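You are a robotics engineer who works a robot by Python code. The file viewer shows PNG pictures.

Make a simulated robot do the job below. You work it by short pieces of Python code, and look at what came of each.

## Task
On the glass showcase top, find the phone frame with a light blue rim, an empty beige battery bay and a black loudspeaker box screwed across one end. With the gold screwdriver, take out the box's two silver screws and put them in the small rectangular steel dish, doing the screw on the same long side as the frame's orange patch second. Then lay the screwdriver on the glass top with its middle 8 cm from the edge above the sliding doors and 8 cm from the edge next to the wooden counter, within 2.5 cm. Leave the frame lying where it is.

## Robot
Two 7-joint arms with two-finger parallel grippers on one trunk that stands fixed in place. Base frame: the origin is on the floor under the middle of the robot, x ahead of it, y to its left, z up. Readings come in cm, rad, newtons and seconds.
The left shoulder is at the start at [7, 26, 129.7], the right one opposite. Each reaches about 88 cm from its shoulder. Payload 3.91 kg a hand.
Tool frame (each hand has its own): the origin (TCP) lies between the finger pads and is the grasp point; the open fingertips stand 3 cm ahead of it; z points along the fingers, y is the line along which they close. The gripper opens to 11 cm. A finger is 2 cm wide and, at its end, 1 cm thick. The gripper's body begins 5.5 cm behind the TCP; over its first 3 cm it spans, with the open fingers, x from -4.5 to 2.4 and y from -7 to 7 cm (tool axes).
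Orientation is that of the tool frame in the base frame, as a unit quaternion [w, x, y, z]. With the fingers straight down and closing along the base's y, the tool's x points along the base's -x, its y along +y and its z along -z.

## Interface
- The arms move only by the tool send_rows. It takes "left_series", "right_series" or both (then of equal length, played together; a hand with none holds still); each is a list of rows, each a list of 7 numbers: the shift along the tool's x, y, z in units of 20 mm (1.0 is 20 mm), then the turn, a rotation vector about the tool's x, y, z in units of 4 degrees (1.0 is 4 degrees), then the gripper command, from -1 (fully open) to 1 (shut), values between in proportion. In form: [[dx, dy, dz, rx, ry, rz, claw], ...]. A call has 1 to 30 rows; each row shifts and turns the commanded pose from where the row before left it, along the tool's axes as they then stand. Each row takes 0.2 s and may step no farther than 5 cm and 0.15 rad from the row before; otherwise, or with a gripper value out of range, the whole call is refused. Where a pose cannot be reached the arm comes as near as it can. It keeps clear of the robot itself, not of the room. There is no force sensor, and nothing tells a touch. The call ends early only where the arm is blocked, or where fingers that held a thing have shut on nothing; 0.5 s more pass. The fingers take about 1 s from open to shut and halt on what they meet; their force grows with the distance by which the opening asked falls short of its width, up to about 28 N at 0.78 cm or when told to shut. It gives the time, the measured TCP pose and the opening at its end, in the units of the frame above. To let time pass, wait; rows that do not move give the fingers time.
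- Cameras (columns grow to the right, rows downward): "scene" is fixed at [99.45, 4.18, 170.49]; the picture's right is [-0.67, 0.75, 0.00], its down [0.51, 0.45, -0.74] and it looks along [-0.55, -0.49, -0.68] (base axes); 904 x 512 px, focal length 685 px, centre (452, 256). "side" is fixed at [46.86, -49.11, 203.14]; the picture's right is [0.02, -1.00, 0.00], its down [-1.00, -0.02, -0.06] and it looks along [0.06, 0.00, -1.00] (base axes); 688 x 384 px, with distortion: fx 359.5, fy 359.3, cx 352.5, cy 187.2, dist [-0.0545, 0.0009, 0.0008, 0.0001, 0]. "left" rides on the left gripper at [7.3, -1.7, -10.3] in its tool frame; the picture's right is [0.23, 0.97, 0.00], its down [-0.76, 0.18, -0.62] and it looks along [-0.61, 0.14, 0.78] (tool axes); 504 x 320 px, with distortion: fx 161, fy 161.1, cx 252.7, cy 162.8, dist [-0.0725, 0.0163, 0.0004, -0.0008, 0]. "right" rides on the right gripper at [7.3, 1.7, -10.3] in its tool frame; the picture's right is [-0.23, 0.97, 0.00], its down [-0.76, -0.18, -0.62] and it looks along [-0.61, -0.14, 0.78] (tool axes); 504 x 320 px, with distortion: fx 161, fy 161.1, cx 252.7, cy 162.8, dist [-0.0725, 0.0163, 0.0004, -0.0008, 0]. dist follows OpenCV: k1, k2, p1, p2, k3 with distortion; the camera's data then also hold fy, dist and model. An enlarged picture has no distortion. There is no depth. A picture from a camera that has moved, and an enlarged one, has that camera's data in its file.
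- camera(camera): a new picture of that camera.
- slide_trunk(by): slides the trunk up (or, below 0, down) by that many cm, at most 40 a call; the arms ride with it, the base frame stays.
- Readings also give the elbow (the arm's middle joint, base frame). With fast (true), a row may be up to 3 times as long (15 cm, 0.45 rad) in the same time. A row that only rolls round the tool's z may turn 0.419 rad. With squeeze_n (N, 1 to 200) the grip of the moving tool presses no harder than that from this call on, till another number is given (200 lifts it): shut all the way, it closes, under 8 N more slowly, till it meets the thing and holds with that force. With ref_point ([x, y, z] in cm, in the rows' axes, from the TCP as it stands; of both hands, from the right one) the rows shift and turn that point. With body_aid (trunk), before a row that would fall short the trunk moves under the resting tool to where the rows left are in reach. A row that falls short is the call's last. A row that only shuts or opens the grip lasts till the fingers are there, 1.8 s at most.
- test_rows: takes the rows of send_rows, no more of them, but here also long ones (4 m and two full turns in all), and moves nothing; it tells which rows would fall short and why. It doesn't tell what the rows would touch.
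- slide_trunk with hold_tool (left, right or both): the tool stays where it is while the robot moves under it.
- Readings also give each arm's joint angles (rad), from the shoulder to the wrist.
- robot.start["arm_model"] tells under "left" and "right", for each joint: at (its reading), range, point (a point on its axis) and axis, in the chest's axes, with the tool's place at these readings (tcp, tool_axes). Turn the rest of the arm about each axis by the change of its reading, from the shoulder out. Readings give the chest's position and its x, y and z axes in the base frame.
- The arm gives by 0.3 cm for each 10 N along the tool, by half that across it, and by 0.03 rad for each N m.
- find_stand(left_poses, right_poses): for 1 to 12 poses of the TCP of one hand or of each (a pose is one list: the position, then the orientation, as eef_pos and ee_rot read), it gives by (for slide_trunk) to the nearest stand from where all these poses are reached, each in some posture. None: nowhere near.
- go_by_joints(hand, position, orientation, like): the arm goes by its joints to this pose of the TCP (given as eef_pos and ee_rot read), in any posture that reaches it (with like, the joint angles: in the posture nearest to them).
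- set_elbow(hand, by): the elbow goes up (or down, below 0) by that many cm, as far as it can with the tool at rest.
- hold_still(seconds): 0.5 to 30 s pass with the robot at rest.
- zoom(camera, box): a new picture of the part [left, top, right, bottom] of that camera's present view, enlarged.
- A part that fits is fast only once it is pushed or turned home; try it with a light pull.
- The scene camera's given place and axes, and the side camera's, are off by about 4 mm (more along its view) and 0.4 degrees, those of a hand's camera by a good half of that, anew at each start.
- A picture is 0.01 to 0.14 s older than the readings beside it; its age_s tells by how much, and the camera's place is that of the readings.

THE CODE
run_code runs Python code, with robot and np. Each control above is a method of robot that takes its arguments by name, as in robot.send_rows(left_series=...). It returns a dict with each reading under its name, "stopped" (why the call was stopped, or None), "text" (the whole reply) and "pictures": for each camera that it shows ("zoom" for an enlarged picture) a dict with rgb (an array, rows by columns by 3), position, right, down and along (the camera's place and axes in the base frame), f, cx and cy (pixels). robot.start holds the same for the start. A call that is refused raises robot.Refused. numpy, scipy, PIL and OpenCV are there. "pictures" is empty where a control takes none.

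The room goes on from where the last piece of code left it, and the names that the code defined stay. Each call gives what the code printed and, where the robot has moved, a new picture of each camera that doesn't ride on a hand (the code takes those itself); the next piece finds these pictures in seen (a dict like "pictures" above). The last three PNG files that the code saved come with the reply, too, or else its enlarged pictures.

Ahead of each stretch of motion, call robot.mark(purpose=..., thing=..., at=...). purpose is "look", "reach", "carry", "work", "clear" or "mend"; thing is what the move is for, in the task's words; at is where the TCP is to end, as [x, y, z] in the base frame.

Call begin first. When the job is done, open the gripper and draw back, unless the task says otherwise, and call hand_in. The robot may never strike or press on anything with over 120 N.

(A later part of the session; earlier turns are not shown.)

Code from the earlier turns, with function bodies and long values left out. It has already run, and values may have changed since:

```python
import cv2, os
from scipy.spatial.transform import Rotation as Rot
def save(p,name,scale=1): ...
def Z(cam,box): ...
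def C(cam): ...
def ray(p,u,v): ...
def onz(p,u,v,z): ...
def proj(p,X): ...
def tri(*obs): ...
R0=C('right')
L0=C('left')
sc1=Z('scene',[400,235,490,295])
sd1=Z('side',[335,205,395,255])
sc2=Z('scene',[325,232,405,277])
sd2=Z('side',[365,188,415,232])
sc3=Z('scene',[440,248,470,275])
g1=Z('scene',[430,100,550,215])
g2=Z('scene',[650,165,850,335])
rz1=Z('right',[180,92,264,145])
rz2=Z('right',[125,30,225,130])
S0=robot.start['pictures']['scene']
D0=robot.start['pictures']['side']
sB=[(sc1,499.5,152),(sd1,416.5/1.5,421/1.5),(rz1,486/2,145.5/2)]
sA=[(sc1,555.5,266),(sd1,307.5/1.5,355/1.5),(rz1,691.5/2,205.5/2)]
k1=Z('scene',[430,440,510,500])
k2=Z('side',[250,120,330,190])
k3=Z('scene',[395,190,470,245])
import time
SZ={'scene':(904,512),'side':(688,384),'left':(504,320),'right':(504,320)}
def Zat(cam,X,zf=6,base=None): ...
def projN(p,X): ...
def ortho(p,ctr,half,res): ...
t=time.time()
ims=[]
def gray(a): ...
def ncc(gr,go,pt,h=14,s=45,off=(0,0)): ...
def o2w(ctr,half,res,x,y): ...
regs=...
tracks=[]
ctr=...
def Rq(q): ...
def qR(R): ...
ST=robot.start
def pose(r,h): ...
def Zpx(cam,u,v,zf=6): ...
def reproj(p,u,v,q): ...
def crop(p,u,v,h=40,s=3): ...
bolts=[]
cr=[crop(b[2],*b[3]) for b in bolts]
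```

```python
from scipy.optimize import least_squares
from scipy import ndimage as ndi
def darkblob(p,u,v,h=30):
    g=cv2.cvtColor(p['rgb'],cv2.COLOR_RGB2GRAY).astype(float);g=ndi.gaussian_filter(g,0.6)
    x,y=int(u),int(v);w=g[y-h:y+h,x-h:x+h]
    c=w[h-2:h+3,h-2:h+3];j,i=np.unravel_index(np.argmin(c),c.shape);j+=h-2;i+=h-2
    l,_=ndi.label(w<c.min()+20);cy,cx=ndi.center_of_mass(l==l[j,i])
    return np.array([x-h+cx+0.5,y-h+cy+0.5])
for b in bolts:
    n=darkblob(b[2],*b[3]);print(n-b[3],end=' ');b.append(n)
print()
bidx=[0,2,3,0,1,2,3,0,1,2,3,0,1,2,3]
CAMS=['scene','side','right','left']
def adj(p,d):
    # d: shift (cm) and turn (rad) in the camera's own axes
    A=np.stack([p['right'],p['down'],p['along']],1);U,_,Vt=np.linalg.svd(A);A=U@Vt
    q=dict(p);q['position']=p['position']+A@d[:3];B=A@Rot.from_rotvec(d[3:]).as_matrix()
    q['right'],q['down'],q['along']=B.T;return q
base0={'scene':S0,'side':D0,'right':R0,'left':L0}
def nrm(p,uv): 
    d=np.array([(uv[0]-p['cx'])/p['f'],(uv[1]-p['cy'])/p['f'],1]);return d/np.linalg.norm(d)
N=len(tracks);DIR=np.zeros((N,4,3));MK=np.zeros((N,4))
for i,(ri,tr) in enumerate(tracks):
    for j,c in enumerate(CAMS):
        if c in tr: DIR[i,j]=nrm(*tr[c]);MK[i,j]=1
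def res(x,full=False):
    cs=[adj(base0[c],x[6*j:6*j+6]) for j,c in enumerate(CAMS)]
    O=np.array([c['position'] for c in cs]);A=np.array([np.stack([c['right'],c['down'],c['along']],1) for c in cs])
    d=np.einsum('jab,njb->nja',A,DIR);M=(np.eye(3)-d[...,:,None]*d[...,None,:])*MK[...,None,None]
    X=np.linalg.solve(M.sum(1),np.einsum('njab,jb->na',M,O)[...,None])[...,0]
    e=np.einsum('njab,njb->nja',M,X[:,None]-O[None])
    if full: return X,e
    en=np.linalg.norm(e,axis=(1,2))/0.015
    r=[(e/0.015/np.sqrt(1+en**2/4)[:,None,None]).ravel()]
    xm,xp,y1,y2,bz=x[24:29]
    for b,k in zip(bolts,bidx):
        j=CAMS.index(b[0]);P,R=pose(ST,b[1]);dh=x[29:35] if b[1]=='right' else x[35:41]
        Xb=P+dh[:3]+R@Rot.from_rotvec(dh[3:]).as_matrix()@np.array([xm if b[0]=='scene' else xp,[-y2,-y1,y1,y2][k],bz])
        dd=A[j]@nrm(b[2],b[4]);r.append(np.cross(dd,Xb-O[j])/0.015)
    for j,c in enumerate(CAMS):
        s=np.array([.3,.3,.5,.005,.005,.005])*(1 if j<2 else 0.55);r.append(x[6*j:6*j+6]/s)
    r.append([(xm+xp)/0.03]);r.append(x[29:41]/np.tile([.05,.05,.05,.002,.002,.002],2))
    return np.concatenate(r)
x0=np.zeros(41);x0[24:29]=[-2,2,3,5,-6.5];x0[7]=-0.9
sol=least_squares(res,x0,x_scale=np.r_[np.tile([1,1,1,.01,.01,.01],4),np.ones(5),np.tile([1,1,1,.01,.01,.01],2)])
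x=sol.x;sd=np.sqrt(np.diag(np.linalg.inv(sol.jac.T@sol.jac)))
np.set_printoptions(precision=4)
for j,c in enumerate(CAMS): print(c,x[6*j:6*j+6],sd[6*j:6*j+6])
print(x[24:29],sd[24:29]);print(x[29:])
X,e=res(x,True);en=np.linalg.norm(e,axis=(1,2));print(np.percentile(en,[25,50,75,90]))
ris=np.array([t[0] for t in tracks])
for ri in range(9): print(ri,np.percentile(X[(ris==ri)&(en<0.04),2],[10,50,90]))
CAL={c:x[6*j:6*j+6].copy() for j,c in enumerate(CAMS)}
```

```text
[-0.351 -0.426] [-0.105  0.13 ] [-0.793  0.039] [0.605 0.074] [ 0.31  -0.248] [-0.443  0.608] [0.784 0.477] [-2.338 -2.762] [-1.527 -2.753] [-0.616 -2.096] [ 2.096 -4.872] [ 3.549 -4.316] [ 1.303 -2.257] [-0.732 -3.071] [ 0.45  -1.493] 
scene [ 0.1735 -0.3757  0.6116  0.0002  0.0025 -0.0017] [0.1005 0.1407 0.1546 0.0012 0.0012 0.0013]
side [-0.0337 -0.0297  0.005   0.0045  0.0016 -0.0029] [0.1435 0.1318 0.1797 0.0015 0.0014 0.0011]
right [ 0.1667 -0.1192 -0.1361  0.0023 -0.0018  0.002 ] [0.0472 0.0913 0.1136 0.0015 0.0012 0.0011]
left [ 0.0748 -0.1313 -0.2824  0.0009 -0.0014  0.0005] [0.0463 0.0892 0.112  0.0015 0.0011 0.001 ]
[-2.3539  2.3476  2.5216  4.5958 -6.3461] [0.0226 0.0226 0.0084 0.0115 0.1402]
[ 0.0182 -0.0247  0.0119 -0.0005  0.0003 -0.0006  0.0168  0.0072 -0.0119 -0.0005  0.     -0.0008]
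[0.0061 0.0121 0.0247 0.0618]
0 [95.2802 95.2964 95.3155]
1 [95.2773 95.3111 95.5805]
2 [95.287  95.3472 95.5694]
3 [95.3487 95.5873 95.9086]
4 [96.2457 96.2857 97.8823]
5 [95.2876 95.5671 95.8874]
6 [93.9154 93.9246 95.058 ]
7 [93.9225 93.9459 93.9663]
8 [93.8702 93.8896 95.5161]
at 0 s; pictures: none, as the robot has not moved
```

```python
def cal(p,cam=None): return adj(p,CAL[cam or p['cam']])
cr=[];tipv=[]
for cam,hand in (('scene','right'),('scene','left'),('right','right'),('left','left')):
    P,R=pose(ST,hand)
    for sy in (-1,1):
        p=Zat(cam,P+R@[0,5.5*sy,3],6,base0[cam]);q=cal(p);c=proj(q,P+R@[0,5.7*sy,2.8])
        im=crop(p,*c,h=80,s=2)
        for sx in (-1,1):
          for yy in (5.5,6.5):
            w=(proj(q,P+R@[sx,yy*sy,3])-c)*2+160;cv2.circle(im,(int(w[0]),int(w[1])),2,(0,255,0) if yy==5.5 else (255,255,0),-1)
        cr.append(im);tipv.append((p,c))
save(np.vstack([np.hstack(cr[:4]),np.hstack(cr[4:])]),'a.png')
for p in (sc1,sc2,sc3,k1,k3,S0): p['cam']='scene'
for p in (sd1,sd2,k2,D0): p['cam']='side'
for p in (rz1,rz2,R0): p['cam']='right'
L0['cam']='left'
def T(*obs): return tri(*[(cal(p),u,v) for p,u,v in obs])
print('A',T(*sA));print('B',T(*sB))
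print('collet',T((sc2,214,329),(sd2,591/1.5,153/1.5)))
print('ring',T((sc2,374,291),(sd2,542/1.5,243/1.5)))
print('cap',T((sc2,820,182),(sd2,404/1.5,496/1.5),(rz1,194/2,503/2)))
print('dish',T((k3,207,102),(rz2,293/2,455/2)),T((k3,576,90),(rz2,329/2,224/2)),T((k3,601,393),(rz2,653/2,410/2),(sd1,538/1.5,542/1.5)),T((k3,211,408),(rz2,583/2,597/2),(sd1,728/1.5,354/1.5)))
print('corner',T((k1,611,306),(k2,284/1.5,276/1.5)),T((k3,696,70),(rz2,272/2,64/2)))
```

```text
A (array([ 39.4001, -47.7507,  95.6406]), [0.012, 0.01, 0.008])
B (array([ 37.7533, -50.6198,  95.6378]), [0.012, 0.015, 0.012])
collet (array([ 50.4685, -62.1757,  95.4661]), [0.015, 0.015])
ring (array([ 48.3865, -61.0893,  95.4371]), [0.003, 0.003])
cap (array([ 42.5272, -57.9914,  95.4681]), [0.004, 0.007, 0.006])
dish (array([ 33.4164, -64.9201,  96.2397]), [0.016, 0.016]) (array([ 28.5044, -60.0021,  96.2356]), [0.025, 0.025]) (array([ 34.7582, -53.7524,  96.2695]), [0.043, 0.074, 0.046]) (array([ 39.6705, -58.6197,  96.2584]), [0.06, 0.06, 0.028])
corner (array([ 63.7462, -21.1785,  94.7699]), [0.018, 0.018]) (array([ 25.1016, -60.002 ,  94.7756]), [0.01, 0.01])
at 0 s; pictures: a.png
```

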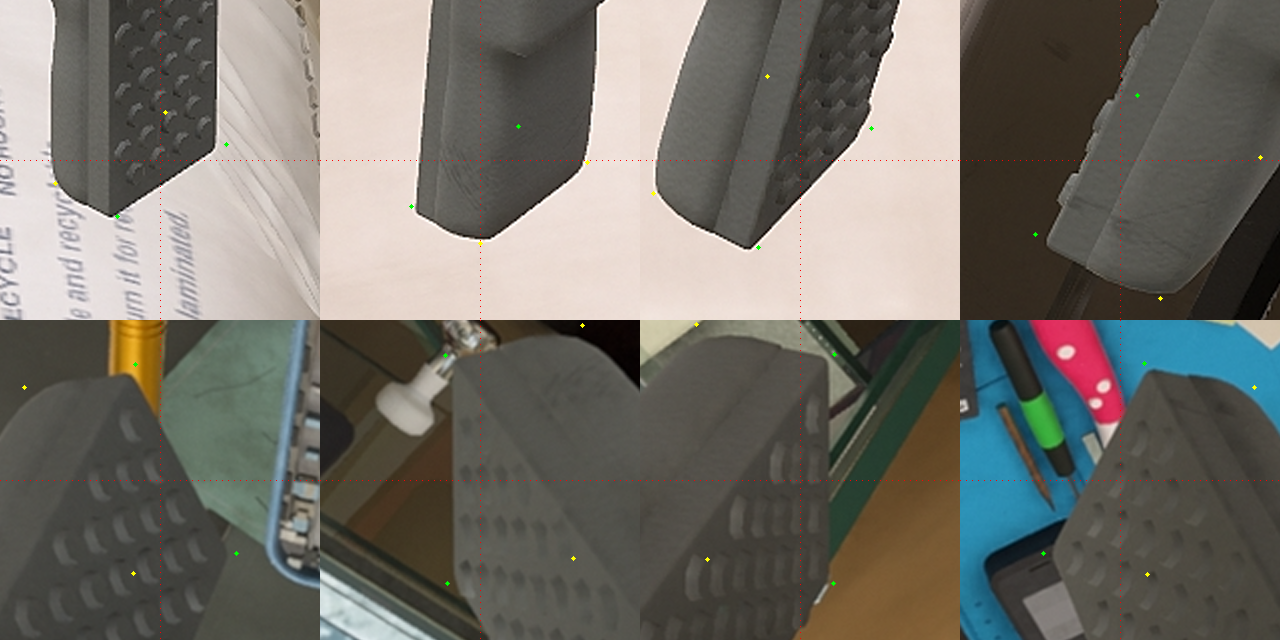

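```python
tipobs=[(0,'right',-1,-1,110,216),(0,'right',1,-1,215,151),(1,'right',-1,1,97,212),(2,'left',-1,-1,110,249),(3,'left',-1,1,87,243),
 (4,'right',1,-1,128,54),(5,'right',1,1,135,38),(6,'left',1,-1,186,36),(7,'left',1,1,191,50)]
def res2(x):
    r=[res(x[:41])]
    for k,h,sx,sy,u,v in tipobs:
        p,c=tipv[k];j=CAMS.index(p['cam']);q=adj(p,x[6*j:6*j+6]);o,d=ray(q,*(c+(np.array([u,v])-160)/2))
        P,R=pose(ST,h);dh=x[29:35] if h=='right' else x[35:41]
        Xb=P+dh[:3]+R@Rot.from_rotvec(dh[3:]).as_matrix()@np.array([sx*x[41],sy*x[42],x[43]])
        r.append(np.cross(d,Xb-o)/0.025)
    r.append([(x[43]-2.98)/0.03,(x[42]-5.58)/0.05])
    return np.concatenate(r)
sol=least_squares(res2,np.r_[x[:41],1,5.58,3],x_scale=np.r_[np.tile([1,1,1,.01,.01,.01],4),np.ones(5),np.tile([1,1,1,.01,.01,.01],2),1,1,1])
x=sol.x;sd=np.sqrt(np.diag(np.linalg.inv(sol.jac.T@sol.jac)))
for j,c in enumerate(CAMS): print(c,x[6*j:6*j+6],sd[6*j:6*j+6])
print(x[24:29],x[29:41],x[41:]);XCAL=x.copy()
CAL={c:x[6*j:6*j+6].copy() for j,c in enumerate(CAMS)}
SA=T(*sA)[0];SB=T(*sB)[0];col=T((sc2,214,329),(sd2,591/1.5,153/1.5))[0];ring=T((sc2,374,291),(sd2,542/1.5,243/1.5))[0];cap=T((sc2,820,182),(sd2,404/1.5,496/1.5),(rz1,194/2,503/2))[0]
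dish=np.array([t[0] for t in (T((k3,207,102),(rz2,293/2,455/2)),T((k3,576,90),(rz2,329/2,224/2)),T((k3,601,393),(rz2,653/2,410/2),(sd1,538/1.5,542/1.5)),T((k3,211,408),(rz2,583/2,597/2),(sd1,728/1.5,354/1.5)))])
c1=T((k1,611,306),(k2,284/1.5,276/1.5))[0];c2=T((k3,696,70),(rz2,272/2,64/2))[0]
print(SA,SB,col,ring,cap,dish,c1,c2,sep='\n')
print('tip',onz(cal(sc2),55,367,col[2]-0.02))
ctr=np.array([44,-57,95.5]);p=Zat('side',ctr,4,D0);im,_=ortho(cal(p),ctr,14,0.03);im=im.copy()
def w2o(ctr,half,res,X):
    n=int(2*half/res);return (int(round((ctr[1]-X[1])/res+(n-1)/2)),int(round((ctr[0]-X[0])/res+(n-1)/2)))
for gx in range(32,58,2):
    for gy in range(-70,-43,2):
        cv2.circle(im,w2o(ctr,14,.03,(gx,gy)),2,(255,0,0),-1)
    cv2.putText(im,str(gx),w2o(ctr,14,.03,(gx,-43.1)),0,0.45,(255,255,0),1)
for gy in range(-70,-43,2): cv2.putText(im,str(gy),w2o(ctr,14,.03,(57.3,gy+.5)),0,0.45,(255,255,0),1)
save(im,'a.png')
AM=ST['arm_model']
def fk(h,q,chest,allp=False):
    m=AM[h];R=np.eye(3);t=np.zeros(3);pts=[]
    for i in range(7):
        a=np.array(m['axis'][i]);a=a/np.linalg.norm(a);p=np.array(m['point'][i]);pts.append(R@p+t+chest)
        Ri=cv2.Rodrigues(a*(q[i]-m['at'][i]))[0];t=t+R@(p-Ri@p);R=R@Ri
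    P=R@np.array(m['tcp'])+t+chest;Rt=R@np.array(m['tool_axes']).T
    return (P,Rt,np.array(pts)) if allp else (P,Rt)
def ik(h,P,R,q0,chest,w=0.02):
    rg=np.array(AM[h]['range']);q0=np.clip(q0,rg[:,0]+.01,rg[:,1]-.01)
    def f(q):
        p,r=fk(h,q,chest);return np.r_[p-P,20*Rot.from_matrix(r@R.T).as_rotvec(),w*(q-q0)]
    s=least_squares(f,q0,bounds=(rg[:,0],rg[:,1]),max_nfev=60);return s.x,np.linalg.norm(s.fun[:6])
CH=np.array(ST['chest position'])
print(fk('right',ST['right_joint angles'],CH))
```

```text
scene [ 0.1593 -0.4044  0.5879  0.0007  0.0028 -0.0017] [0.096  0.1011 0.1403 0.0011 0.0011 0.0011]
side [-0.0418 -0.0442 -0.051   0.0041  0.0017 -0.0028] [0.142  0.1245 0.1472 0.0013 0.0014 0.001 ]
right [ 0.1711 -0.0758 -0.2015  0.0025 -0.0022  0.002 ] [0.0462 0.0484 0.0498 0.0013 0.0011 0.001 ]
left [ 0.0707 -0.0868 -0.3388  0.0013 -0.0016  0.0006] [0.0456 0.0481 0.0525 0.0012 0.001  0.001 ]
[-2.3513  2.3487  2.521   4.5947 -6.4265] [ 0.0174 -0.0198  0.012  -0.0007 -0.0006 -0.001   0.0133  0.0024 -0.0215 -0.0007  0.0003 -0.0006] [0.9479 5.5932 2.9834]
[ 39.3789 -47.7499  95.7345]
[ 37.7323 -50.6174  95.7334]
[ 50.4409 -62.1728  95.5573]
[ 48.3597 -61.0863  95.529 ]
[ 42.5031 -57.9874  95.5623]
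[[ 33.3961 -64.908   96.3417]
 [ 28.4884 -59.9894  96.3414]
 [ 34.7382 -53.7479  96.3671]
 [ 39.6476 -58.6147  96.3538]]
[ 63.7227 -21.1896  94.8471]
[ 25.0882 -59.9874  94.8857]
tip [ 52.4377 -63.2554  95.5373]
(array([ 37.1677, -44.4421, 115.1126]), array([[-1.    , -0.0003, -0.0001],
       [-0.0003,  1.    ,  0.0002],
       [ 0.0001,  0.0002, -1.    ]]))
at 0 s; pictures: a.png
```

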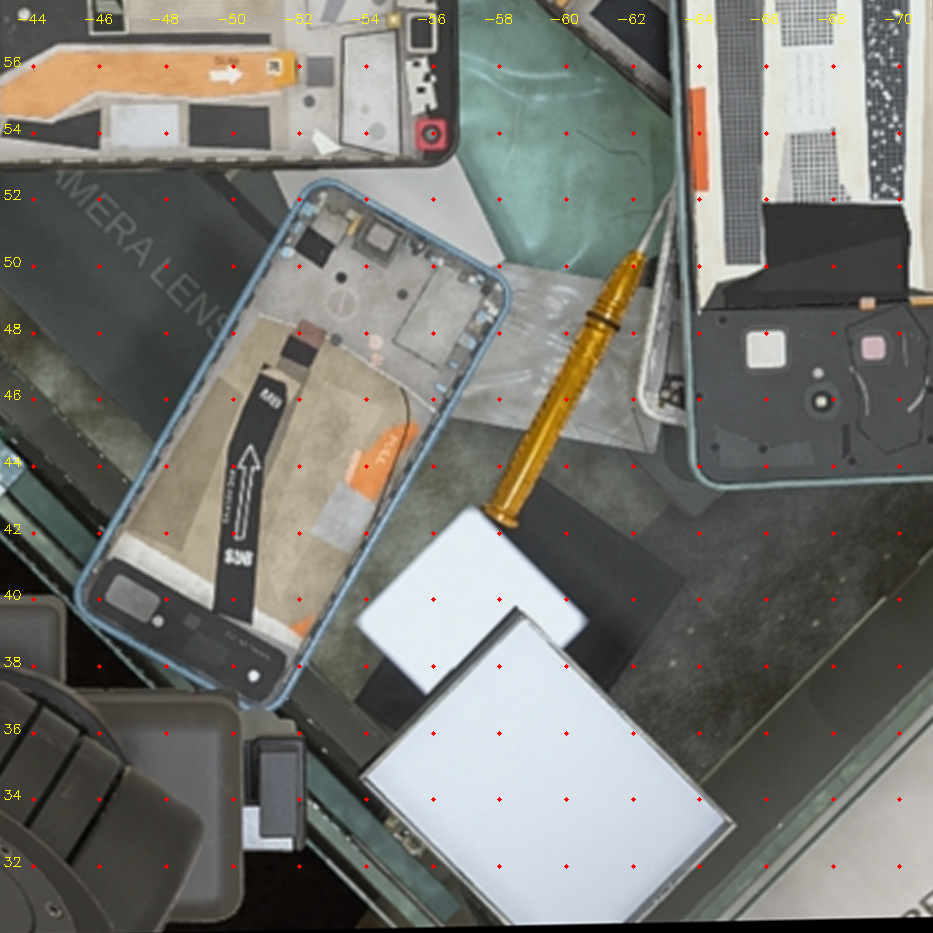

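```python
def unit(v): v=np.array(v,float);return v/np.linalg.norm(v)
def Rxz(x,z):
    z=unit(z);x=np.array(x,float);x=unit(x-z*(x@z));return np.stack([x,np.cross(z,x),z],1)
def hd(a,t=0): a=np.radians(a);t=np.radians(t);return np.array([np.cos(a)*np.cos(t),np.sin(a)*np.cos(t),-np.sin(t)])
DOWN=np.array([0,0,-1.]);UP=-DOWN
u0=unit((col-cap)*[1,1,0]);print(u0,np.degrees(np.arctan2(u0[1],u0[0])))
Ppick=cap+u0*2.6;Ppick[2]=98.13;Rpick=Rxz(-u0,DOWN)
def row(P0,R0_,P1,R1,g): return [*(R0_.T@(P1-P0)/2),*(np.degrees(Rot.from_matrix(R0_.T@R1).as_rotvec())/4),g]
def chain(h,poses,q,chest,n=8):
    P0,Ra=fk(h,q,chest)
    for nm,P,R in poses:
        w=Rot.from_matrix(Ra.T@R).as_rotvec();em=0
        for t in np.linspace(0,1,n+1)[1:]:
            q,e=ik(h,P0+(P-P0)*t,Ra@Rot.from_rotvec(w*t).as_matrix(),q,chest);em=max(em,e)
        print(h,nm,np.round(q,2),round(e,2),round(em,2),np.round(fk(h,q,chest,True)[2][3]));P0,Ra=P,R
    return q
psi=15;uh=hd(psi);G=np.array([44,-36,108.])
Lh=(G-hd(psi-90)*2,Rxz(-uh,hd(psi-90)));Lv=(Lh[0]+[0,0,-4],Rxz(UP,hd(psi-90)))
Lp=(np.array([45.5,-48.9,96.9])-hd(-63,15)*3,Rxz(hd(-153),hd(-63,15)))
for dz in (0,-10,-15):
    ch=CH+[0,0,dz];print(dz)
    chain('right',[('pick',Ppick,Rpick),('hand',G-uh*5.7+[0,0,2.5],Rxz(-uh,DOWN)),('inl',G+[0,0,0],Rxz(-uh,DOWN)),('A',SA+[0,0,7.3],Rxz(-hd(0),DOWN)),('dish',dish.mean(0)+[0,0,7.3],Rxz(-hd(0),DOWN)),('lay',np.array([62,-34,98.1]),Rxz(-hd(45),DOWN))],np.array(ST['right_joint angles']),ch)
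    chain('left',[('hand',*Lh),('vert',*Lv),('press',*Lp)],np.array(ST['left_joint angles']),ch)
PL,RL=pose(ST,'left')
print(robot.test_rows(left_series=[row(PL,RL,*Lh,0),row(*Lh,*Lv,0),row(*Lv,*Lp,0)])['text'])
print(robot.find_stand(left_poses=[[*p,*qR(r)] for p,r in (Lh,Lv,Lp)],right_poses=[[*Ppick,*qR(Rpick)]])['text'])
PR,RR=pose(ST,'right')
print(robot.test_rows(right_series=[row(PR,RR,Ppick,Rpick,0)]))
```

```text
[ 0.8846 -0.4664 -0.    ] -27.801780713663685
0
right pick [-0.96  2.11  0.29  1.58 -0.83  0.29  2.52] 0.0 0.0 [ 25. -58. 139.]
right hand [-0.63  2.33  0.45  2.33 -0.93  0.22  2.55] 0.0 0.0 [ 25. -53. 150.]
right inl [-0.79  2.43  0.5   2.15 -0.87  0.23  2.51] 0.0 0.0 [ 30. -50. 148.]
right A [-0.72  2.13  0.27  2.09 -0.93  0.12  2.41] 0.0 0.0 [ 23. -58. 143.]
right dish [-0.24  1.9  -0.14  1.93 -1.09  0.17  1.99] 0.0 0.0 [ 13. -62. 140.]
right lay [-1.15  2.57  0.56  1.58 -0.65  0.29  1.79] 4.75 4.75 [ 38. -45. 140.]
left hand [ 1.51 -0.4  -2.38  1.36  0.7  -0.5  -3.  ] 0.85 0.85 [ 41.   9. 125.]
left vert [ 1.11 -0.26 -1.96  1.3   0.47 -0.25 -1.94] 0.0 0.0 [ 39.  14. 112.]
left press [ 1.22 -0.4  -1.99  1.17  0.11 -0.4  -3.  ] 10.1 10.1 [ 38.   9. 117.]
-10
right pick [-0.67  2.13  0.24  1.62 -1.03  0.41  2.48] 0.0 0.0 [ 22. -58. 134.]
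right hand [-0.37  2.36  0.5   2.28 -1.05  0.53  2.51] 0.0 0.0 [ 20. -52. 145.]
right inl [-0.55  2.45  0.53  2.12 -0.98  0.49  2.48] 0.0 0.0 [ 25. -49. 144.]
right A [-0.43  2.17  0.27  2.11 -1.09  0.34  2.41] 0.0 0.0 [ 19. -57. 138.]
right dish [-0.03  2.   -0.11  1.93 -1.28  0.35  1.96] 0.0 0.0 [ 10. -61. 135.]
right lay [-1.15  2.57  0.89  1.43 -1.11  0.39  1.62] 1.75 1.75 [ 38. -45. 131.]
left hand [ 1.67 -0.33 -2.15  1.53  0.54 -0.56 -3.  ] 0.0 0.0 [ 42.  11. 121.]
left vert [ 1.23 -0.21 -1.76  1.5   0.28 -0.4  -1.92] 0.0 0.0 [ 41.  15. 107.]
left press [ 1.36 -0.4  -1.84  1.28 -0.02 -0.47 -3.  ] 8.2 8.2 [ 40.   8. 112.]
-15
right pick [-0.56  2.17  0.22  1.61 -1.12  0.48  2.45] 0.0 0.0 [ 21. -57. 132.]
right hand [-0.27  2.4   0.52  2.21 -1.11  0.67  2.45] 0.0 0.0 [ 17. -51. 142.]
right inl [-0.45  2.48  0.54  2.06 -1.03  0.62  2.44] 0.0 0.0 [ 23. -48. 141.]
right A [-0.32  2.21  0.28  2.08 -1.16  0.47  2.38] 0.0 0.0 [ 17. -56. 136.]
right dish [ 0.01  2.08 -0.06  1.9  -1.35  0.46  1.93] 0.0 0.0 [ 10. -59. 133.]
right lay [-1.15  2.57  1.07  1.34 -1.34  0.39  1.52] 1.31 1.31 [ 38. -44. 127.]
left hand [ 1.78 -0.3  -2.06  1.58  0.43 -0.57 -2.91] 0.0 0.0 [ 42.  12. 120.]
left vert [ 1.32 -0.21 -1.68  1.56  0.18 -0.46 -1.85] 0.0 0.0 [ 42.  15. 105.]
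left press [ 1.43 -0.4  -1.76  1.31 -0.08 -0.5  -3.  ] 7.52 7.52 [ 40.   8. 109.]
left hand would fall short: row 1, 3 (row 1: joint 2, 7 at its end (1 is at the shoulder); short by 0.6 cm and 0.035 rad; no clear posture reaches the last pose from here; with body_aid the robot looks for a place from which the rows are in reach)
by: None
{'stopped': None, 'text': 'every row is in reach', 'every row is in reach': '', 'pictures': {}}
at 0 s; pictures: scene, side
```

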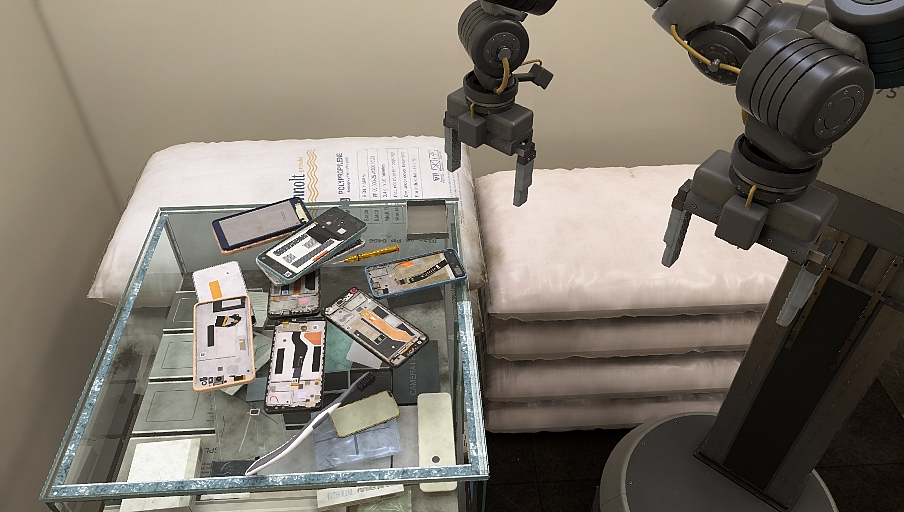

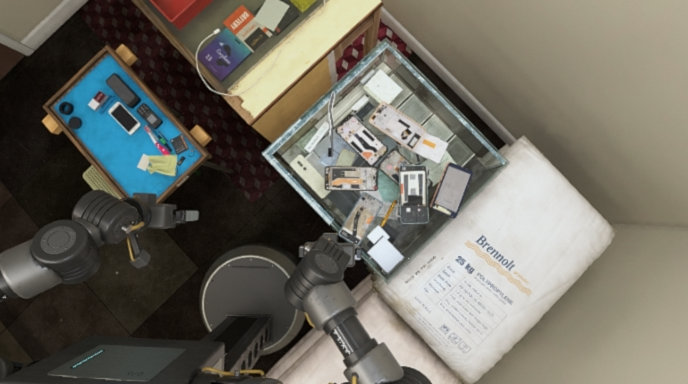

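```python
for tipP,a,t in (([41,-46,96.5],-90,10),([41,-45,96.5],-90,5),([41,-43,96.5],-90,10)):
    for xx in (UP,hd(a+90),hd(a-90)):
        print(tipP,a,t,xx,robot.find_stand(left_poses=[[*(np.array(tipP)-3*hd(a,t)),*qR(Rxz(xx,hd(a,t)))]])['text'])
e1=unit((c2-c1)*[1,1,0]);e2=np.array([-e1[1],e1[0],0]);e2=e2*np.sign(e2[0])
TGT=c1+8*e1+8*e2;print(TGT)
for a in (0,45,-45,-20):
    P=TGT-hd(a)*3;P[2]=98.15
    print(a,robot.test_rows(right_series=[row(PR,RR,P,Rxz(-hd(a),DOWN),0)])['text'])
for G,psi in (([42,-32,112],15),([42,-32,115],10),([40,-33,114],5),([42,-30,114],20),([40,-32,112],0)):
    G=np.array(G,float);uh=hd(psi);print(G,psi)
    Lh=(G-hd(psi-90)*2,Rxz(-uh,hd(psi-90)));Lv=(Lh[0]+[0,0,-7],Rxz(UP,hd(psi-90)))
    chain('right',[('pick',Ppick,Rpick),('hand',G-uh*5.7+[0,0,2.5],Rxz(-uh,DOWN)),('inl',G+[0,0,-3],Rxz(-uh,DOWN))],np.array(ST['right_joint angles']),CH)
    chain('left',[('hand',*Lh),('vert',*Lv)],np.array(ST['left_joint angles']),CH)
    print(robot.test_rows(left_series=[row(PL,RL,*Lh,0),row(*Lh,*Lv,0)])['text'])
```

```text
[41, -46, 96.5] -90 10 [-0. -0.  1.] by: None
[41, -46, 96.5] -90 10 [ 1.  0. -0.] by: None
[41, -46, 96.5] -90 10 [-1. -0. -0.] by: None
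[41, -45, 96.5] -90 5 [-0. -0.  1.] by: None
[41, -45, 96.5] -90 5 [ 1.  0. -0.] by: None
[41, -45, 96.5] -90 5 [-1. -0. -0.] by: None
[41, -43, 96.5] -90 10 [-0. -0.  1.] by: -30.0
[41, -43, 96.5] -90 10 [ 1.  0. -0.] by: -20.0
[41, -43, 96.5] -90 10 [-1. -0. -0.] by: -20.0
[ 63.7466 -32.5033  94.8471]
0 right hand would fall short: row 1 (row 1: joint 1, 2 at its end (1 is at the shoulder); short by 6.4 cm and 0.0 rad; another posture of the arm reaches the last pose; with body_aid the robot looks for a place from which the rows are in reach)
45 right hand would fall short: row 1 (row 1: joint 1, 2 at its end (1 is at the shoulder); short by 6.1 cm and 0.14 rad; another posture of the arm reaches the last pose; with body_aid the robot looks for a place from which the rows are in reach)
-45 right hand would fall short: row 1 (row 1: joint 1, 7 at its end (1 is at the shoulder); short by 13.6 cm and 0.332 rad; another posture of the arm reaches the last pose; with body_aid the robot looks for a place from which the rows are in reach)
-20 right hand would fall short: row 1 (row 1: joint 1, 2 at its end (1 is at the shoulder); short by 7.0 cm and 0.07 rad; another posture of the arm reaches the last pose; with body_aid the robot looks for a place from which the rows are in reach)
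[ 42. -32. 112.] 15
right pick [-0.96  2.11  0.29  1.58 -0.83  0.29  2.52] 0.0 0.0 [ 25. -58. 139.]
right hand [-0.54  2.4   0.55  2.44 -0.92  0.31  2.73] 0.0 0.0 [ 24. -50. 153.]
right inl [-0.78  2.5   0.56  2.25 -0.85  0.21  2.68] 0.0 0.0 [ 31. -48. 150.]
left hand [ 1.71 -0.4  -2.48  1.61  0.87 -0.68 -3.  ] 0.41 0.41 [ 41.   9. 132.]
left vert [ 1.27 -0.22 -2.19  1.5   0.68 -0.42 -1.86] 0.0 0.0 [ 41.  15. 117.]
every row is in reach
[ 42. -32. 115.] 10
right pick [-0.96  2.11  0.29  1.58 -0.83  0.29  2.52] 0.0 0.0 [ 25. -58. 139.]
right hand [-0.46  2.41  0.58  2.42 -0.95  0.42  2.82] 0.0 0.0 [ 22. -50. 155.]
right inl [-0.7   2.49  0.58  2.25 -0.88  0.29  2.76] 0.0 0.0 [ 29. -48. 152.]
left hand [ 1.74 -0.35 -2.41  1.63  0.83 -0.56 -3.  ] 0.0 0.0 [ 42.  11. 133.]
left vert [ 1.33 -0.19 -2.13  1.54  0.6  -0.33 -1.8 ] 0.0 0.0 [ 42.  16. 119.]
every row is in reach
[ 40. -33. 114.] 5
right pick [-0.96  2.11  0.29  1.58 -0.83  0.29  2.52] 0.0 0.0 [ 25. -58. 139.]
right hand [-0.44  2.38  0.55  2.5  -0.94  0.37  2.94] 0.0 0.0 [ 22. -51. 154.]
right inl [-0.69  2.45  0.55  2.32 -0.88  0.24  2.86] 0.0 0.0 [ 28. -49. 151.]
left hand [ 1.72 -0.37 -2.43  1.59  0.85 -0.47 -3.  ] 0.0 0.0 [ 41.  10. 132.]
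left vert [ 1.33 -0.22 -2.16  1.5   0.6  -0.24 -1.78] 0.0 0.0 [ 42.  15. 119.]
every row is in reach
[ 42. -30. 114.] 20
right pick [-0.96  2.11  0.29  1.58 -0.83  0.29  2.52] 0.0 0.0 [ 25. -58. 139.]
right hand [-0.5   2.44  0.59  2.43 -0.92  0.38  2.69] 0.0 0.0 [ 24. -49. 155.]
right inl [-0.75  2.54  0.6   2.27 -0.85  0.26  2.65] 0.0 0.0 [ 31. -46. 152.]
left hand [ 1.8  -0.4  -2.48  1.74  0.9  -0.84 -3.  ] 0.57 0.57 [ 41.   9. 135.]
left vert [ 1.33 -0.21 -2.23  1.63  0.78 -0.59 -1.9 ] 0.0 0.0 [ 42.  16. 119.]
left hand would fall short: row 1 (row 1: joint 2, 7 at its end (1 is at the shoulder); short by 0.3 cm and 0.017 rad; another posture of the arm reaches the last pose; with body_aid the robot looks for a place from which the rows are in reach)
[ 40. -32. 112.] 0
right pick [-0.96  2.11  0.29  1.58 -0.83  0.29  2.52] 0.0 0.0 [ 25. -58. 139.]
right hand [-0.43  2.57  0.31  2.5  -0.65  0.27  3.  ] 0.66 0.66 [ 23. -46. 158.]
right inl [-0.7   2.57  0.41  2.33 -0.71  0.17  2.97] 0.0 0.55 [ 30. -46. 152.]
left hand [ 1.68 -0.36 -2.49  1.53  0.91 -0.34 -3.  ] 0.0 0.0 [ 42.  11. 131.]
left vert [ 1.32 -0.21 -2.22  1.43  0.64 -0.1  -1.74] 0.0 0.0 [ 42.  16. 119.]
every row is in reach
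at 0 s; pictures: scene, side
```

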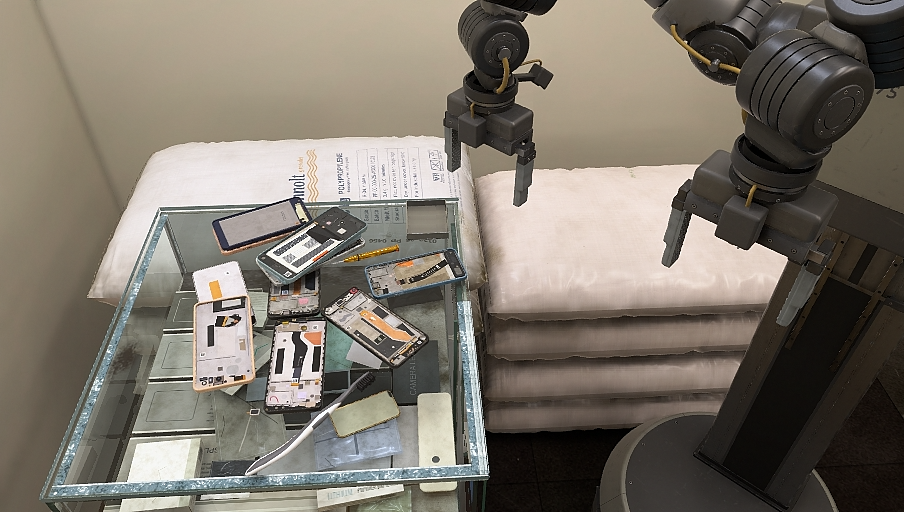

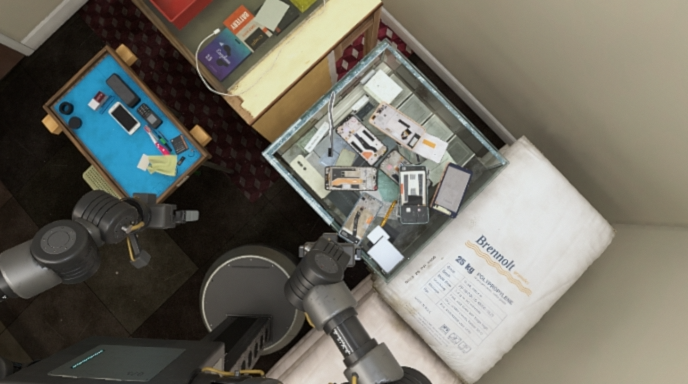

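```python
CMD={'right':(np.array([37.2,-44.38,115.14]),Rq([0,0,1,0])),'left':(np.array([45.05,-7.67,125.0]),Rq([0,0,1,0]))}
GR={'right':-1.,'left':-1.};LAST=ST;LOG=[]
def claw(w): return float(np.clip(1-2*w/11,-1,1))
def ease(n): t=np.linspace(0,1,n+1)[1:];return 0.5-0.5*np.cos(np.pi*t)
def bez(ps,t):
    ps=[np.array(p,float) for p in ps]
    while len(ps)>1: ps=[a+(b-a)*t for a,b in zip(ps,ps[1:])]
    return ps[0]
def path(h,P,R,n,g=None,via=(),start=None,rs=(0,1),gs=(0,1)):
    P0,Ra,g0=start if start is not None else (*CMD[h],GR[h]);g=g0 if g is None else g
    w=Rot.from_matrix(Ra.T@R).as_rotvec();f=lambda t,s:float(np.clip((t-s[0])/(s[1]-s[0]),0,1))
    return [(bez([P0,*via,P],t),Ra@Rot.from_rotvec(w*f(t,rs)).as_matrix(),g0+(g-g0)*f(t,gs)) for t in ease(n)]
def rows(h,ps):
    P0,Ra=CMD[h];out=[]
    for P,R,g in ps: out.append([float(a) for a in row(P0,Ra,P,R,g)]);P0,Ra=P,R
    return out
def report(r,hs=('right','left')):
    print('t',r['time'],'stopped',r['stopped'],'chest',r['chest position'])
    for h in hs:
        P,R=pose(r,h);print(h,P,'err',P-CMD[h][0],'rot err',Rot.from_matrix(R@CMD[h][1].T).as_rotvec(),'w',r[h+'_grip_width'],'q',r[h+'_joint angles'])
def go(right=None,left=None,test=False,**kw):
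    global LAST
    d={h:ps for h,ps in (('right',right),('left',left)) if ps};n=max(map(len,d.values()))
    d={h:ps+[ps[-1]]*(n-len(ps)) for h,ps in d.items()}
    a={h+'_series':rows(h,ps) for h,ps in d.items()}
    t=robot.test_rows(**a)['text']
    if test or 'every row' not in t: print('TEST:',t);return
    r=robot.send_rows(**a,**kw)
    for h,ps in d.items(): CMD[h]=ps[-1][:2];GR[h]=ps[-1][2]
    LAST=r;LOG.append((dict(CMD),{k:v for k,v in r.items() if k!='pictures'}));report(r,d.keys());return r
Ppre=Ppick+[0,0,2.5]
robot.mark(purpose='reach',thing='gold screwdriver',at=list(map(float,Ppick)))
r=go(right=path('right',Ppre,Rpick,12,claw(2.6),via=[Ppre+[0,0,7]],rs=(0,.85),gs=(0,.8)))
print(r['text']);print(r['pictures'].keys())
Rb=C('right');Rb['cam']='right';pv=Zat('right',cap+u0*3,3,Rb);save(pv,'a.png',2)
save(Zat('scene',cap+u0*4+[0,0,1.5],6,S0),'b.png')
```

```text
t 2.7 stopped None chest [0.01, -0.11, 129.56]
right [ 44.71 -59.11 100.62] err [-0.093  0.09  -0.01 ] rot err [-0.0039  0.001   0.0006] w 2.61 q [-0.883, 2.105, 0.283, 1.6, -0.892, 0.307, 2.508]
time: 2.7
left_eef_pos: [45.06, -7.69, 125.03]
left_ee_rot: [0.0, 0.0, 1.0, 0.0]
left_grip_width: 11.0
left_joint angles: [2.541, -0.271, -2.227, 1.564, -0.548, 0.925, -2.693]
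left_elbow: [28.72, 13.52, 158.1]
right_eef_pos: [44.71, -59.11, 100.62]
right_ee_rot: [0.0, 0.24, 0.971, -0.002]
right_grip_width: 2.61
right_joint angles: [-0.883, 2.105, 0.283, 1.6, -0.892, 0.307, 2.508]
right_elbow: [24.3, -58.23, 140.18]
right joints allow a turn about the tool's z of: [0.524, -5.934]
trunk travel left (down, up): [-80.7, 13.3]
chest position: [0.01, -0.11, 129.56]
chest axes: [[1.0, 0.0, -0.0002], [0.0, 1.0, 0.0004], [0.0002, -0.0004, 1.0]]
dict_keys([])
at 3 s; pictures: scene, side, a.png, b.png
```

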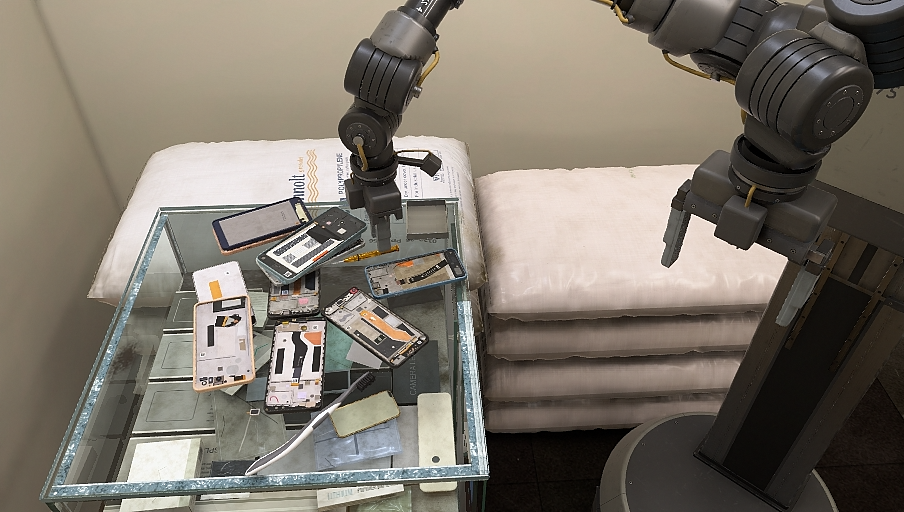

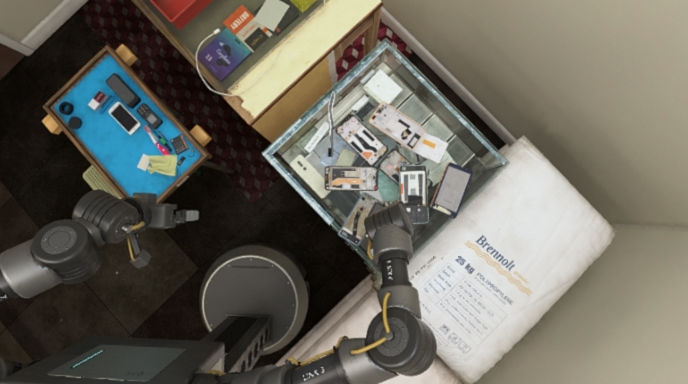

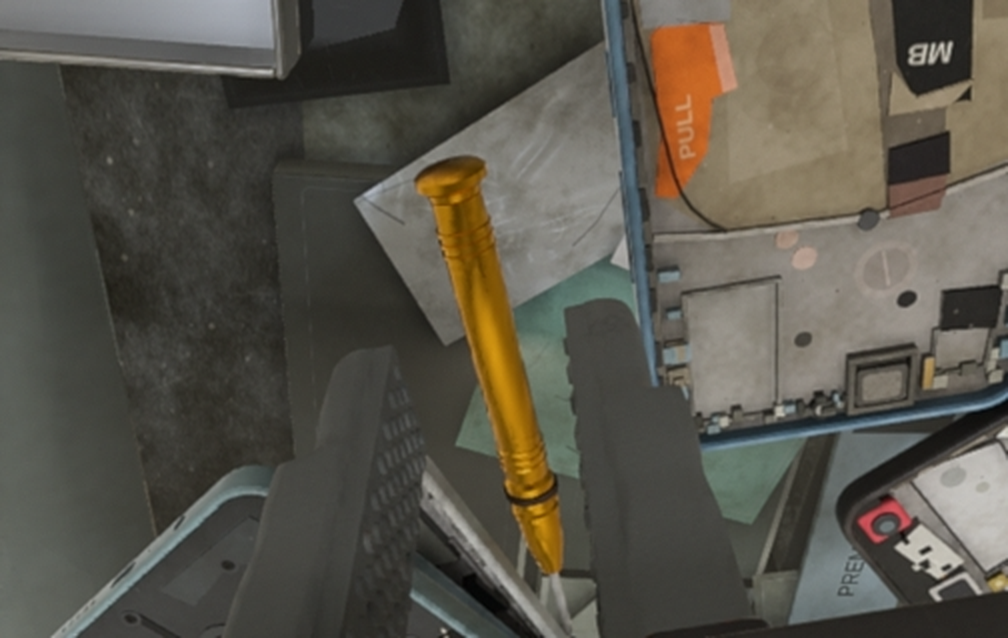

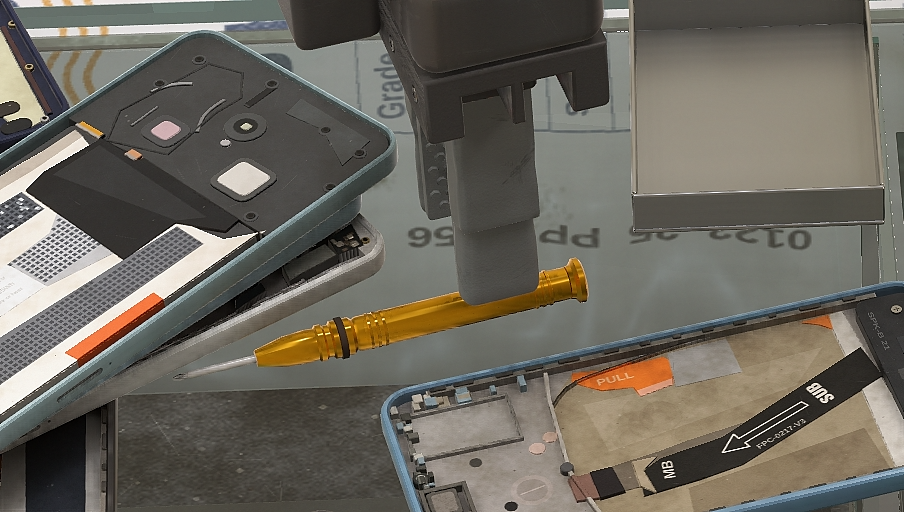

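```python
q=cal(pv)
print([proj(q,X)*2 for X in (cap,ring,col)])
def camA(p): return np.stack([p['right'],p['down'],p['along']],1)
for rr,p,h in ((ST,R0,'right'),(LAST,Rb,'right'),(ST,L0,'left'),(LAST,C('left'),'left')):
    P,R=pose(rr,h);print(R.T@(p['position']-P),(R.T@camA(p)).T.ravel())
    P,R=fk(h,rr[h+'_joint angles'],np.array(rr['chest position']));print('  fk',P,R.T@(p['position']-P),(R.T@camA(p)).T.ravel())
a=Zat('right',ring,6,Rb);save(a,'a.png',2)
b=Zat('right',(SA+SB)/2,6,Rb);save(b,'b.png',2);print([proj(cal(b),X)*2 for X in (SA,SB)])
c=Zat('scene',col,6,S0);cc=proj(cal(c),col);save(cv2.resize(c['rgb'][int(cc[1])-55:int(cc[1])+40,int(cc[0])-100:int(cc[0])+140],None,fx=5,fy=5,interpolation=cv2.INTER_CUBIC),'c.png')
```

```text
[array([452.4533, 175.6197]), array([534.139 , 488.4526]), array([556.1166, 571.1904])]
[  7.38   1.61 -10.3 ] [-0.2271  0.9739 -0.0004 -0.7615 -0.1778 -0.6233 -0.6071 -0.1413  0.7819]
  fk [ 37.1677 -44.4421 115.1126] [  7.2987   1.717  -10.3459] [-0.2274  0.9738 -0.0002 -0.7613 -0.1779 -0.6235 -0.6072 -0.1417  0.7818]
[  7.155    1.6126 -10.2532] [-0.2282  0.9736 -0.0011 -0.7621 -0.1792 -0.6223 -0.606  -0.1412  0.7827]
  fk [ 44.8666 -59.215  100.6647] [  7.3242   1.6364 -10.2214] [-0.2279  0.9737 -0.0001 -0.7633 -0.1787 -0.621  -0.6046 -0.1415  0.7838]
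[  7.17  -1.74 -10.22] [ 0.2272  0.9738  0.     -0.7616  0.1777 -0.6233 -0.607   0.1416  0.782 ]
  fk [ 45.0397  -7.7317 124.9242] [  7.1602  -1.6602 -10.3505] [ 0.2281  0.9736 -0.0007 -0.7619  0.1781 -0.6228 -0.6063  0.1426  0.7824]
[  7.16  -1.74 -10.22] [ 0.2273  0.9738 -0.0004 -0.7617  0.1775 -0.6232 -0.6068  0.1419  0.7821]
  fk [ 45.0297  -7.7998 124.9194] [  7.1259  -1.6351 -10.3325] [ 0.2287  0.9735  0.0001 -0.7615  0.1789 -0.623  -0.6065  0.1424  0.7823]
[array([ 757.1472, -376.6503]), array([ 187.6116, -204.9788])]
at 3 s; pictures: a.png, b.png, c.png
```

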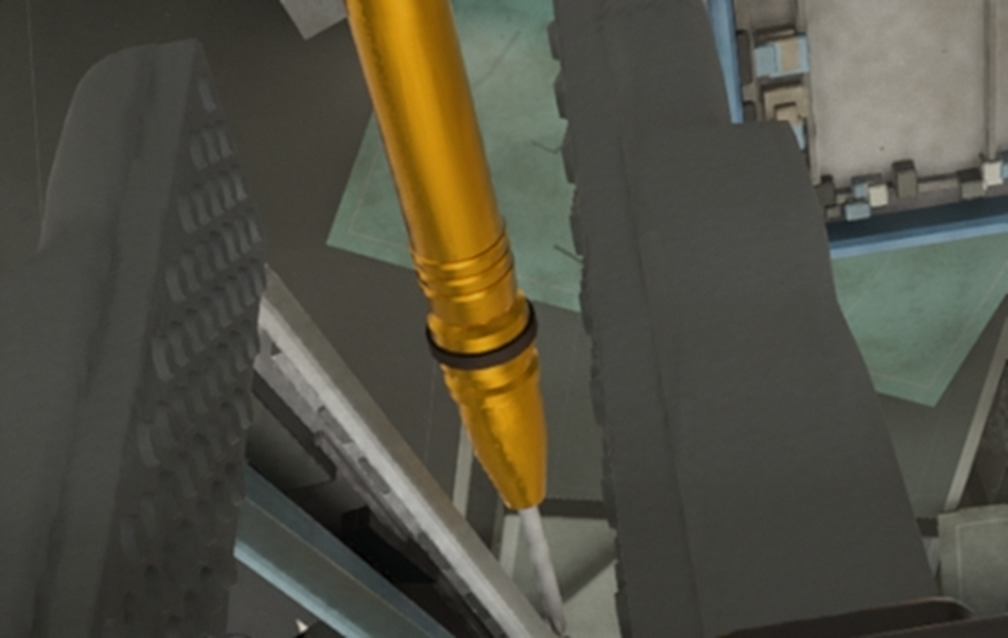

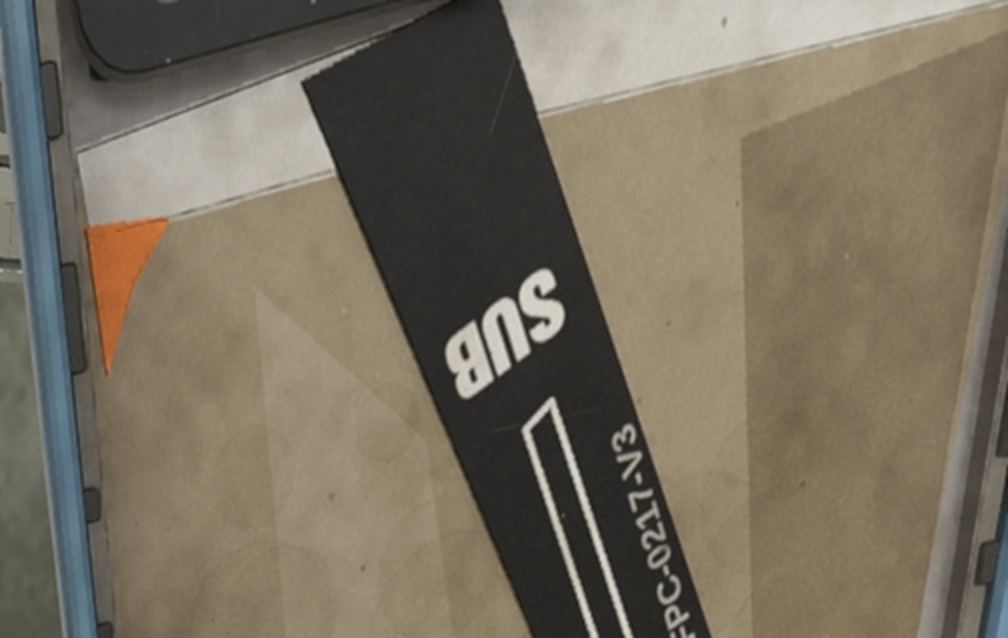

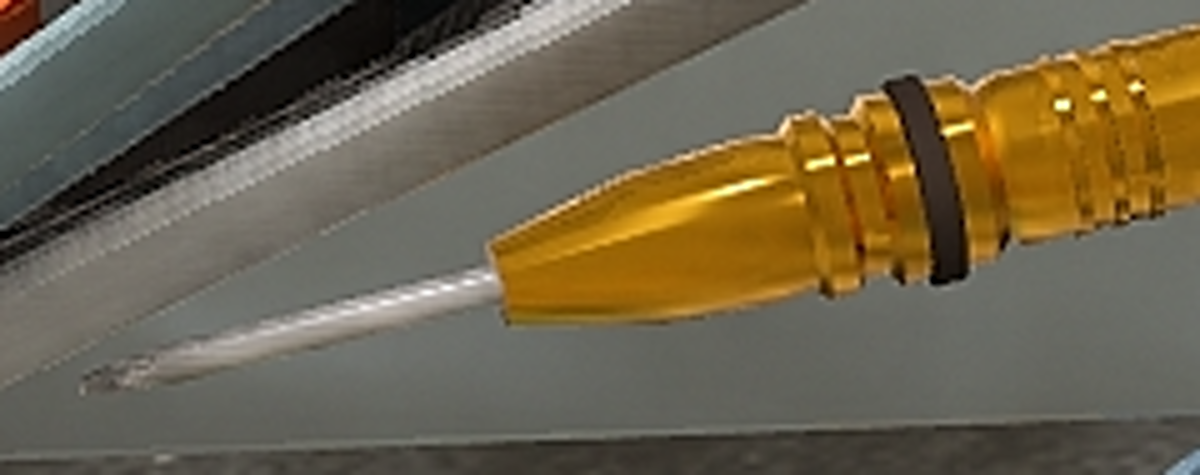

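```python
EXT={}
for h,p,dh in (('right',R0,XCAL[29:35]),('left',L0,XCAL[35:41])):
    P,R=pose(ST,h);P=P+dh[:3];R=R@Rot.from_rotvec(dh[3:]).as_matrix();q=cal(p)
    EXT[h]=(R.T@(q['position']-P),R.T@camA(q));print(EXT[h])
def incam(p,P=np.zeros(3),R=np.eye(3)):
    t,A=EXT[p['cam']];q=dict(p);q['position']=P+R@t;q['right'],q['down'],q['along']=(R@A).T;return q
def Ztool(h,X,zf=6):
    u,v=proj(incam(base0[h]),X);return Zpx(h,u,v,zf)
ps=path('right',Ppick,Rpick,4)+[(Ppick,Rpick,1.)]
r=go(right=ps)
save(Ztool('right',[0,0,2.5],3),'a.png',2)
save(Zat('scene',cap+u0*4+[0,0,1.5],6,S0),'b.png')
for G,psi,t in (([42,-35,111],10,25),([42,-34,110],15,30),([43,-34,109],10,30)):
    G=np.array(G,float);uh=hd(psi,t);zr=hd(psi,t+90);print(G,psi)
    Lh=(G-hd(psi-90)*2,Rxz(-uh,hd(psi-90)));Lv=(Lh[0]+[0,0,-4],Rxz(UP,hd(psi-90)))
    chain('right',[('hand',G-uh*5.7-2.5*zr,Rxz(-uh,zr)),('inl',G+[0,0,0],Rxz(-uh,DOWN))],np.array(LAST['right_joint angles']),CH)
    chain('left',[('hand',*Lh),('vert',*Lv)],np.array(ST['left_joint angles']),CH)
```

```text
(array([  7.5301,   1.8534, -10.4019]), array([[-0.2309, -0.7628, -0.604 ],
       [ 0.973 , -0.1804, -0.1441],
       [ 0.001 , -0.621 ,  0.7838]]))
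(array([  7.4758,  -1.7247, -10.4511]), array([[ 0.2252, -0.7624, -0.6067],
       [ 0.9743,  0.1773,  0.1389],
       [ 0.0017, -0.6224,  0.7827]]))
t 4.6 stopped None chest [-0.0, -0.1, 129.56]
right [ 44.8  -59.09  98.07] err [-0.003  0.11  -0.06 ] rot err [-0.0044 -0.001   0.0006] w 0.81 q [-0.965, 2.107, 0.3, 1.581, -0.838, 0.283, 2.517]
[ 42. -35. 111.] 10
right hand [-0.7   2.57  0.53  2.08 -1.12  0.78  2.51] 0.0 0.0 [ 30. -45. 153.]
right inl [-0.72  2.4   0.58  2.23 -0.95  0.27  2.66] 0.0 0.0 [ 28. -50. 150.]
left hand [ 1.38 -0.25 -2.08  1.5   0.52 -0.36 -2.86] 0.0 0.0 [ 42.  14. 121.]
left vert [ 1.09 -0.18 -1.81  1.44  0.31 -0.21 -2.03] 0.0 0.0 [ 39.  16. 112.]
[ 42. -34. 110.] 15
right hand [-0.85  2.57  0.71  2.01 -1.34  0.79  2.38] 0.0 0.0 [ 33. -45. 150.]
right inl [-0.86  2.33  0.79  2.24 -1.11  0.23  2.6 ] 0.0 0.0 [ 29. -52. 146.]
left hand [ 1.36 -0.25 -2.1   1.54  0.58 -0.48 -2.84] 0.0 0.0 [ 42.  14. 120.]
left vert [ 1.07 -0.18 -1.86  1.48  0.41 -0.32 -2.07] 0.0 0.0 [ 39.  16. 111.]
[ 43. -34. 109.] 10
right hand [-0.88  2.57  0.7   1.96 -1.31  0.8   2.44] 0.0 0.0 [ 34. -45. 149.]
right inl [-0.89  2.35  0.77  2.2  -1.08  0.22  2.67] 0.0 0.0 [ 30. -52. 146.]
left hand [ 1.32 -0.22 -2.07  1.47  0.52 -0.3  -2.82] 0.0 0.0 [ 42.  15. 119.]
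left vert [ 1.06 -0.16 -1.82  1.4   0.32 -0.15 -2.05] 0.0 0.0 [ 39.  17. 111.]
at 5 s; pictures: scene, side, a.png, b.png
```

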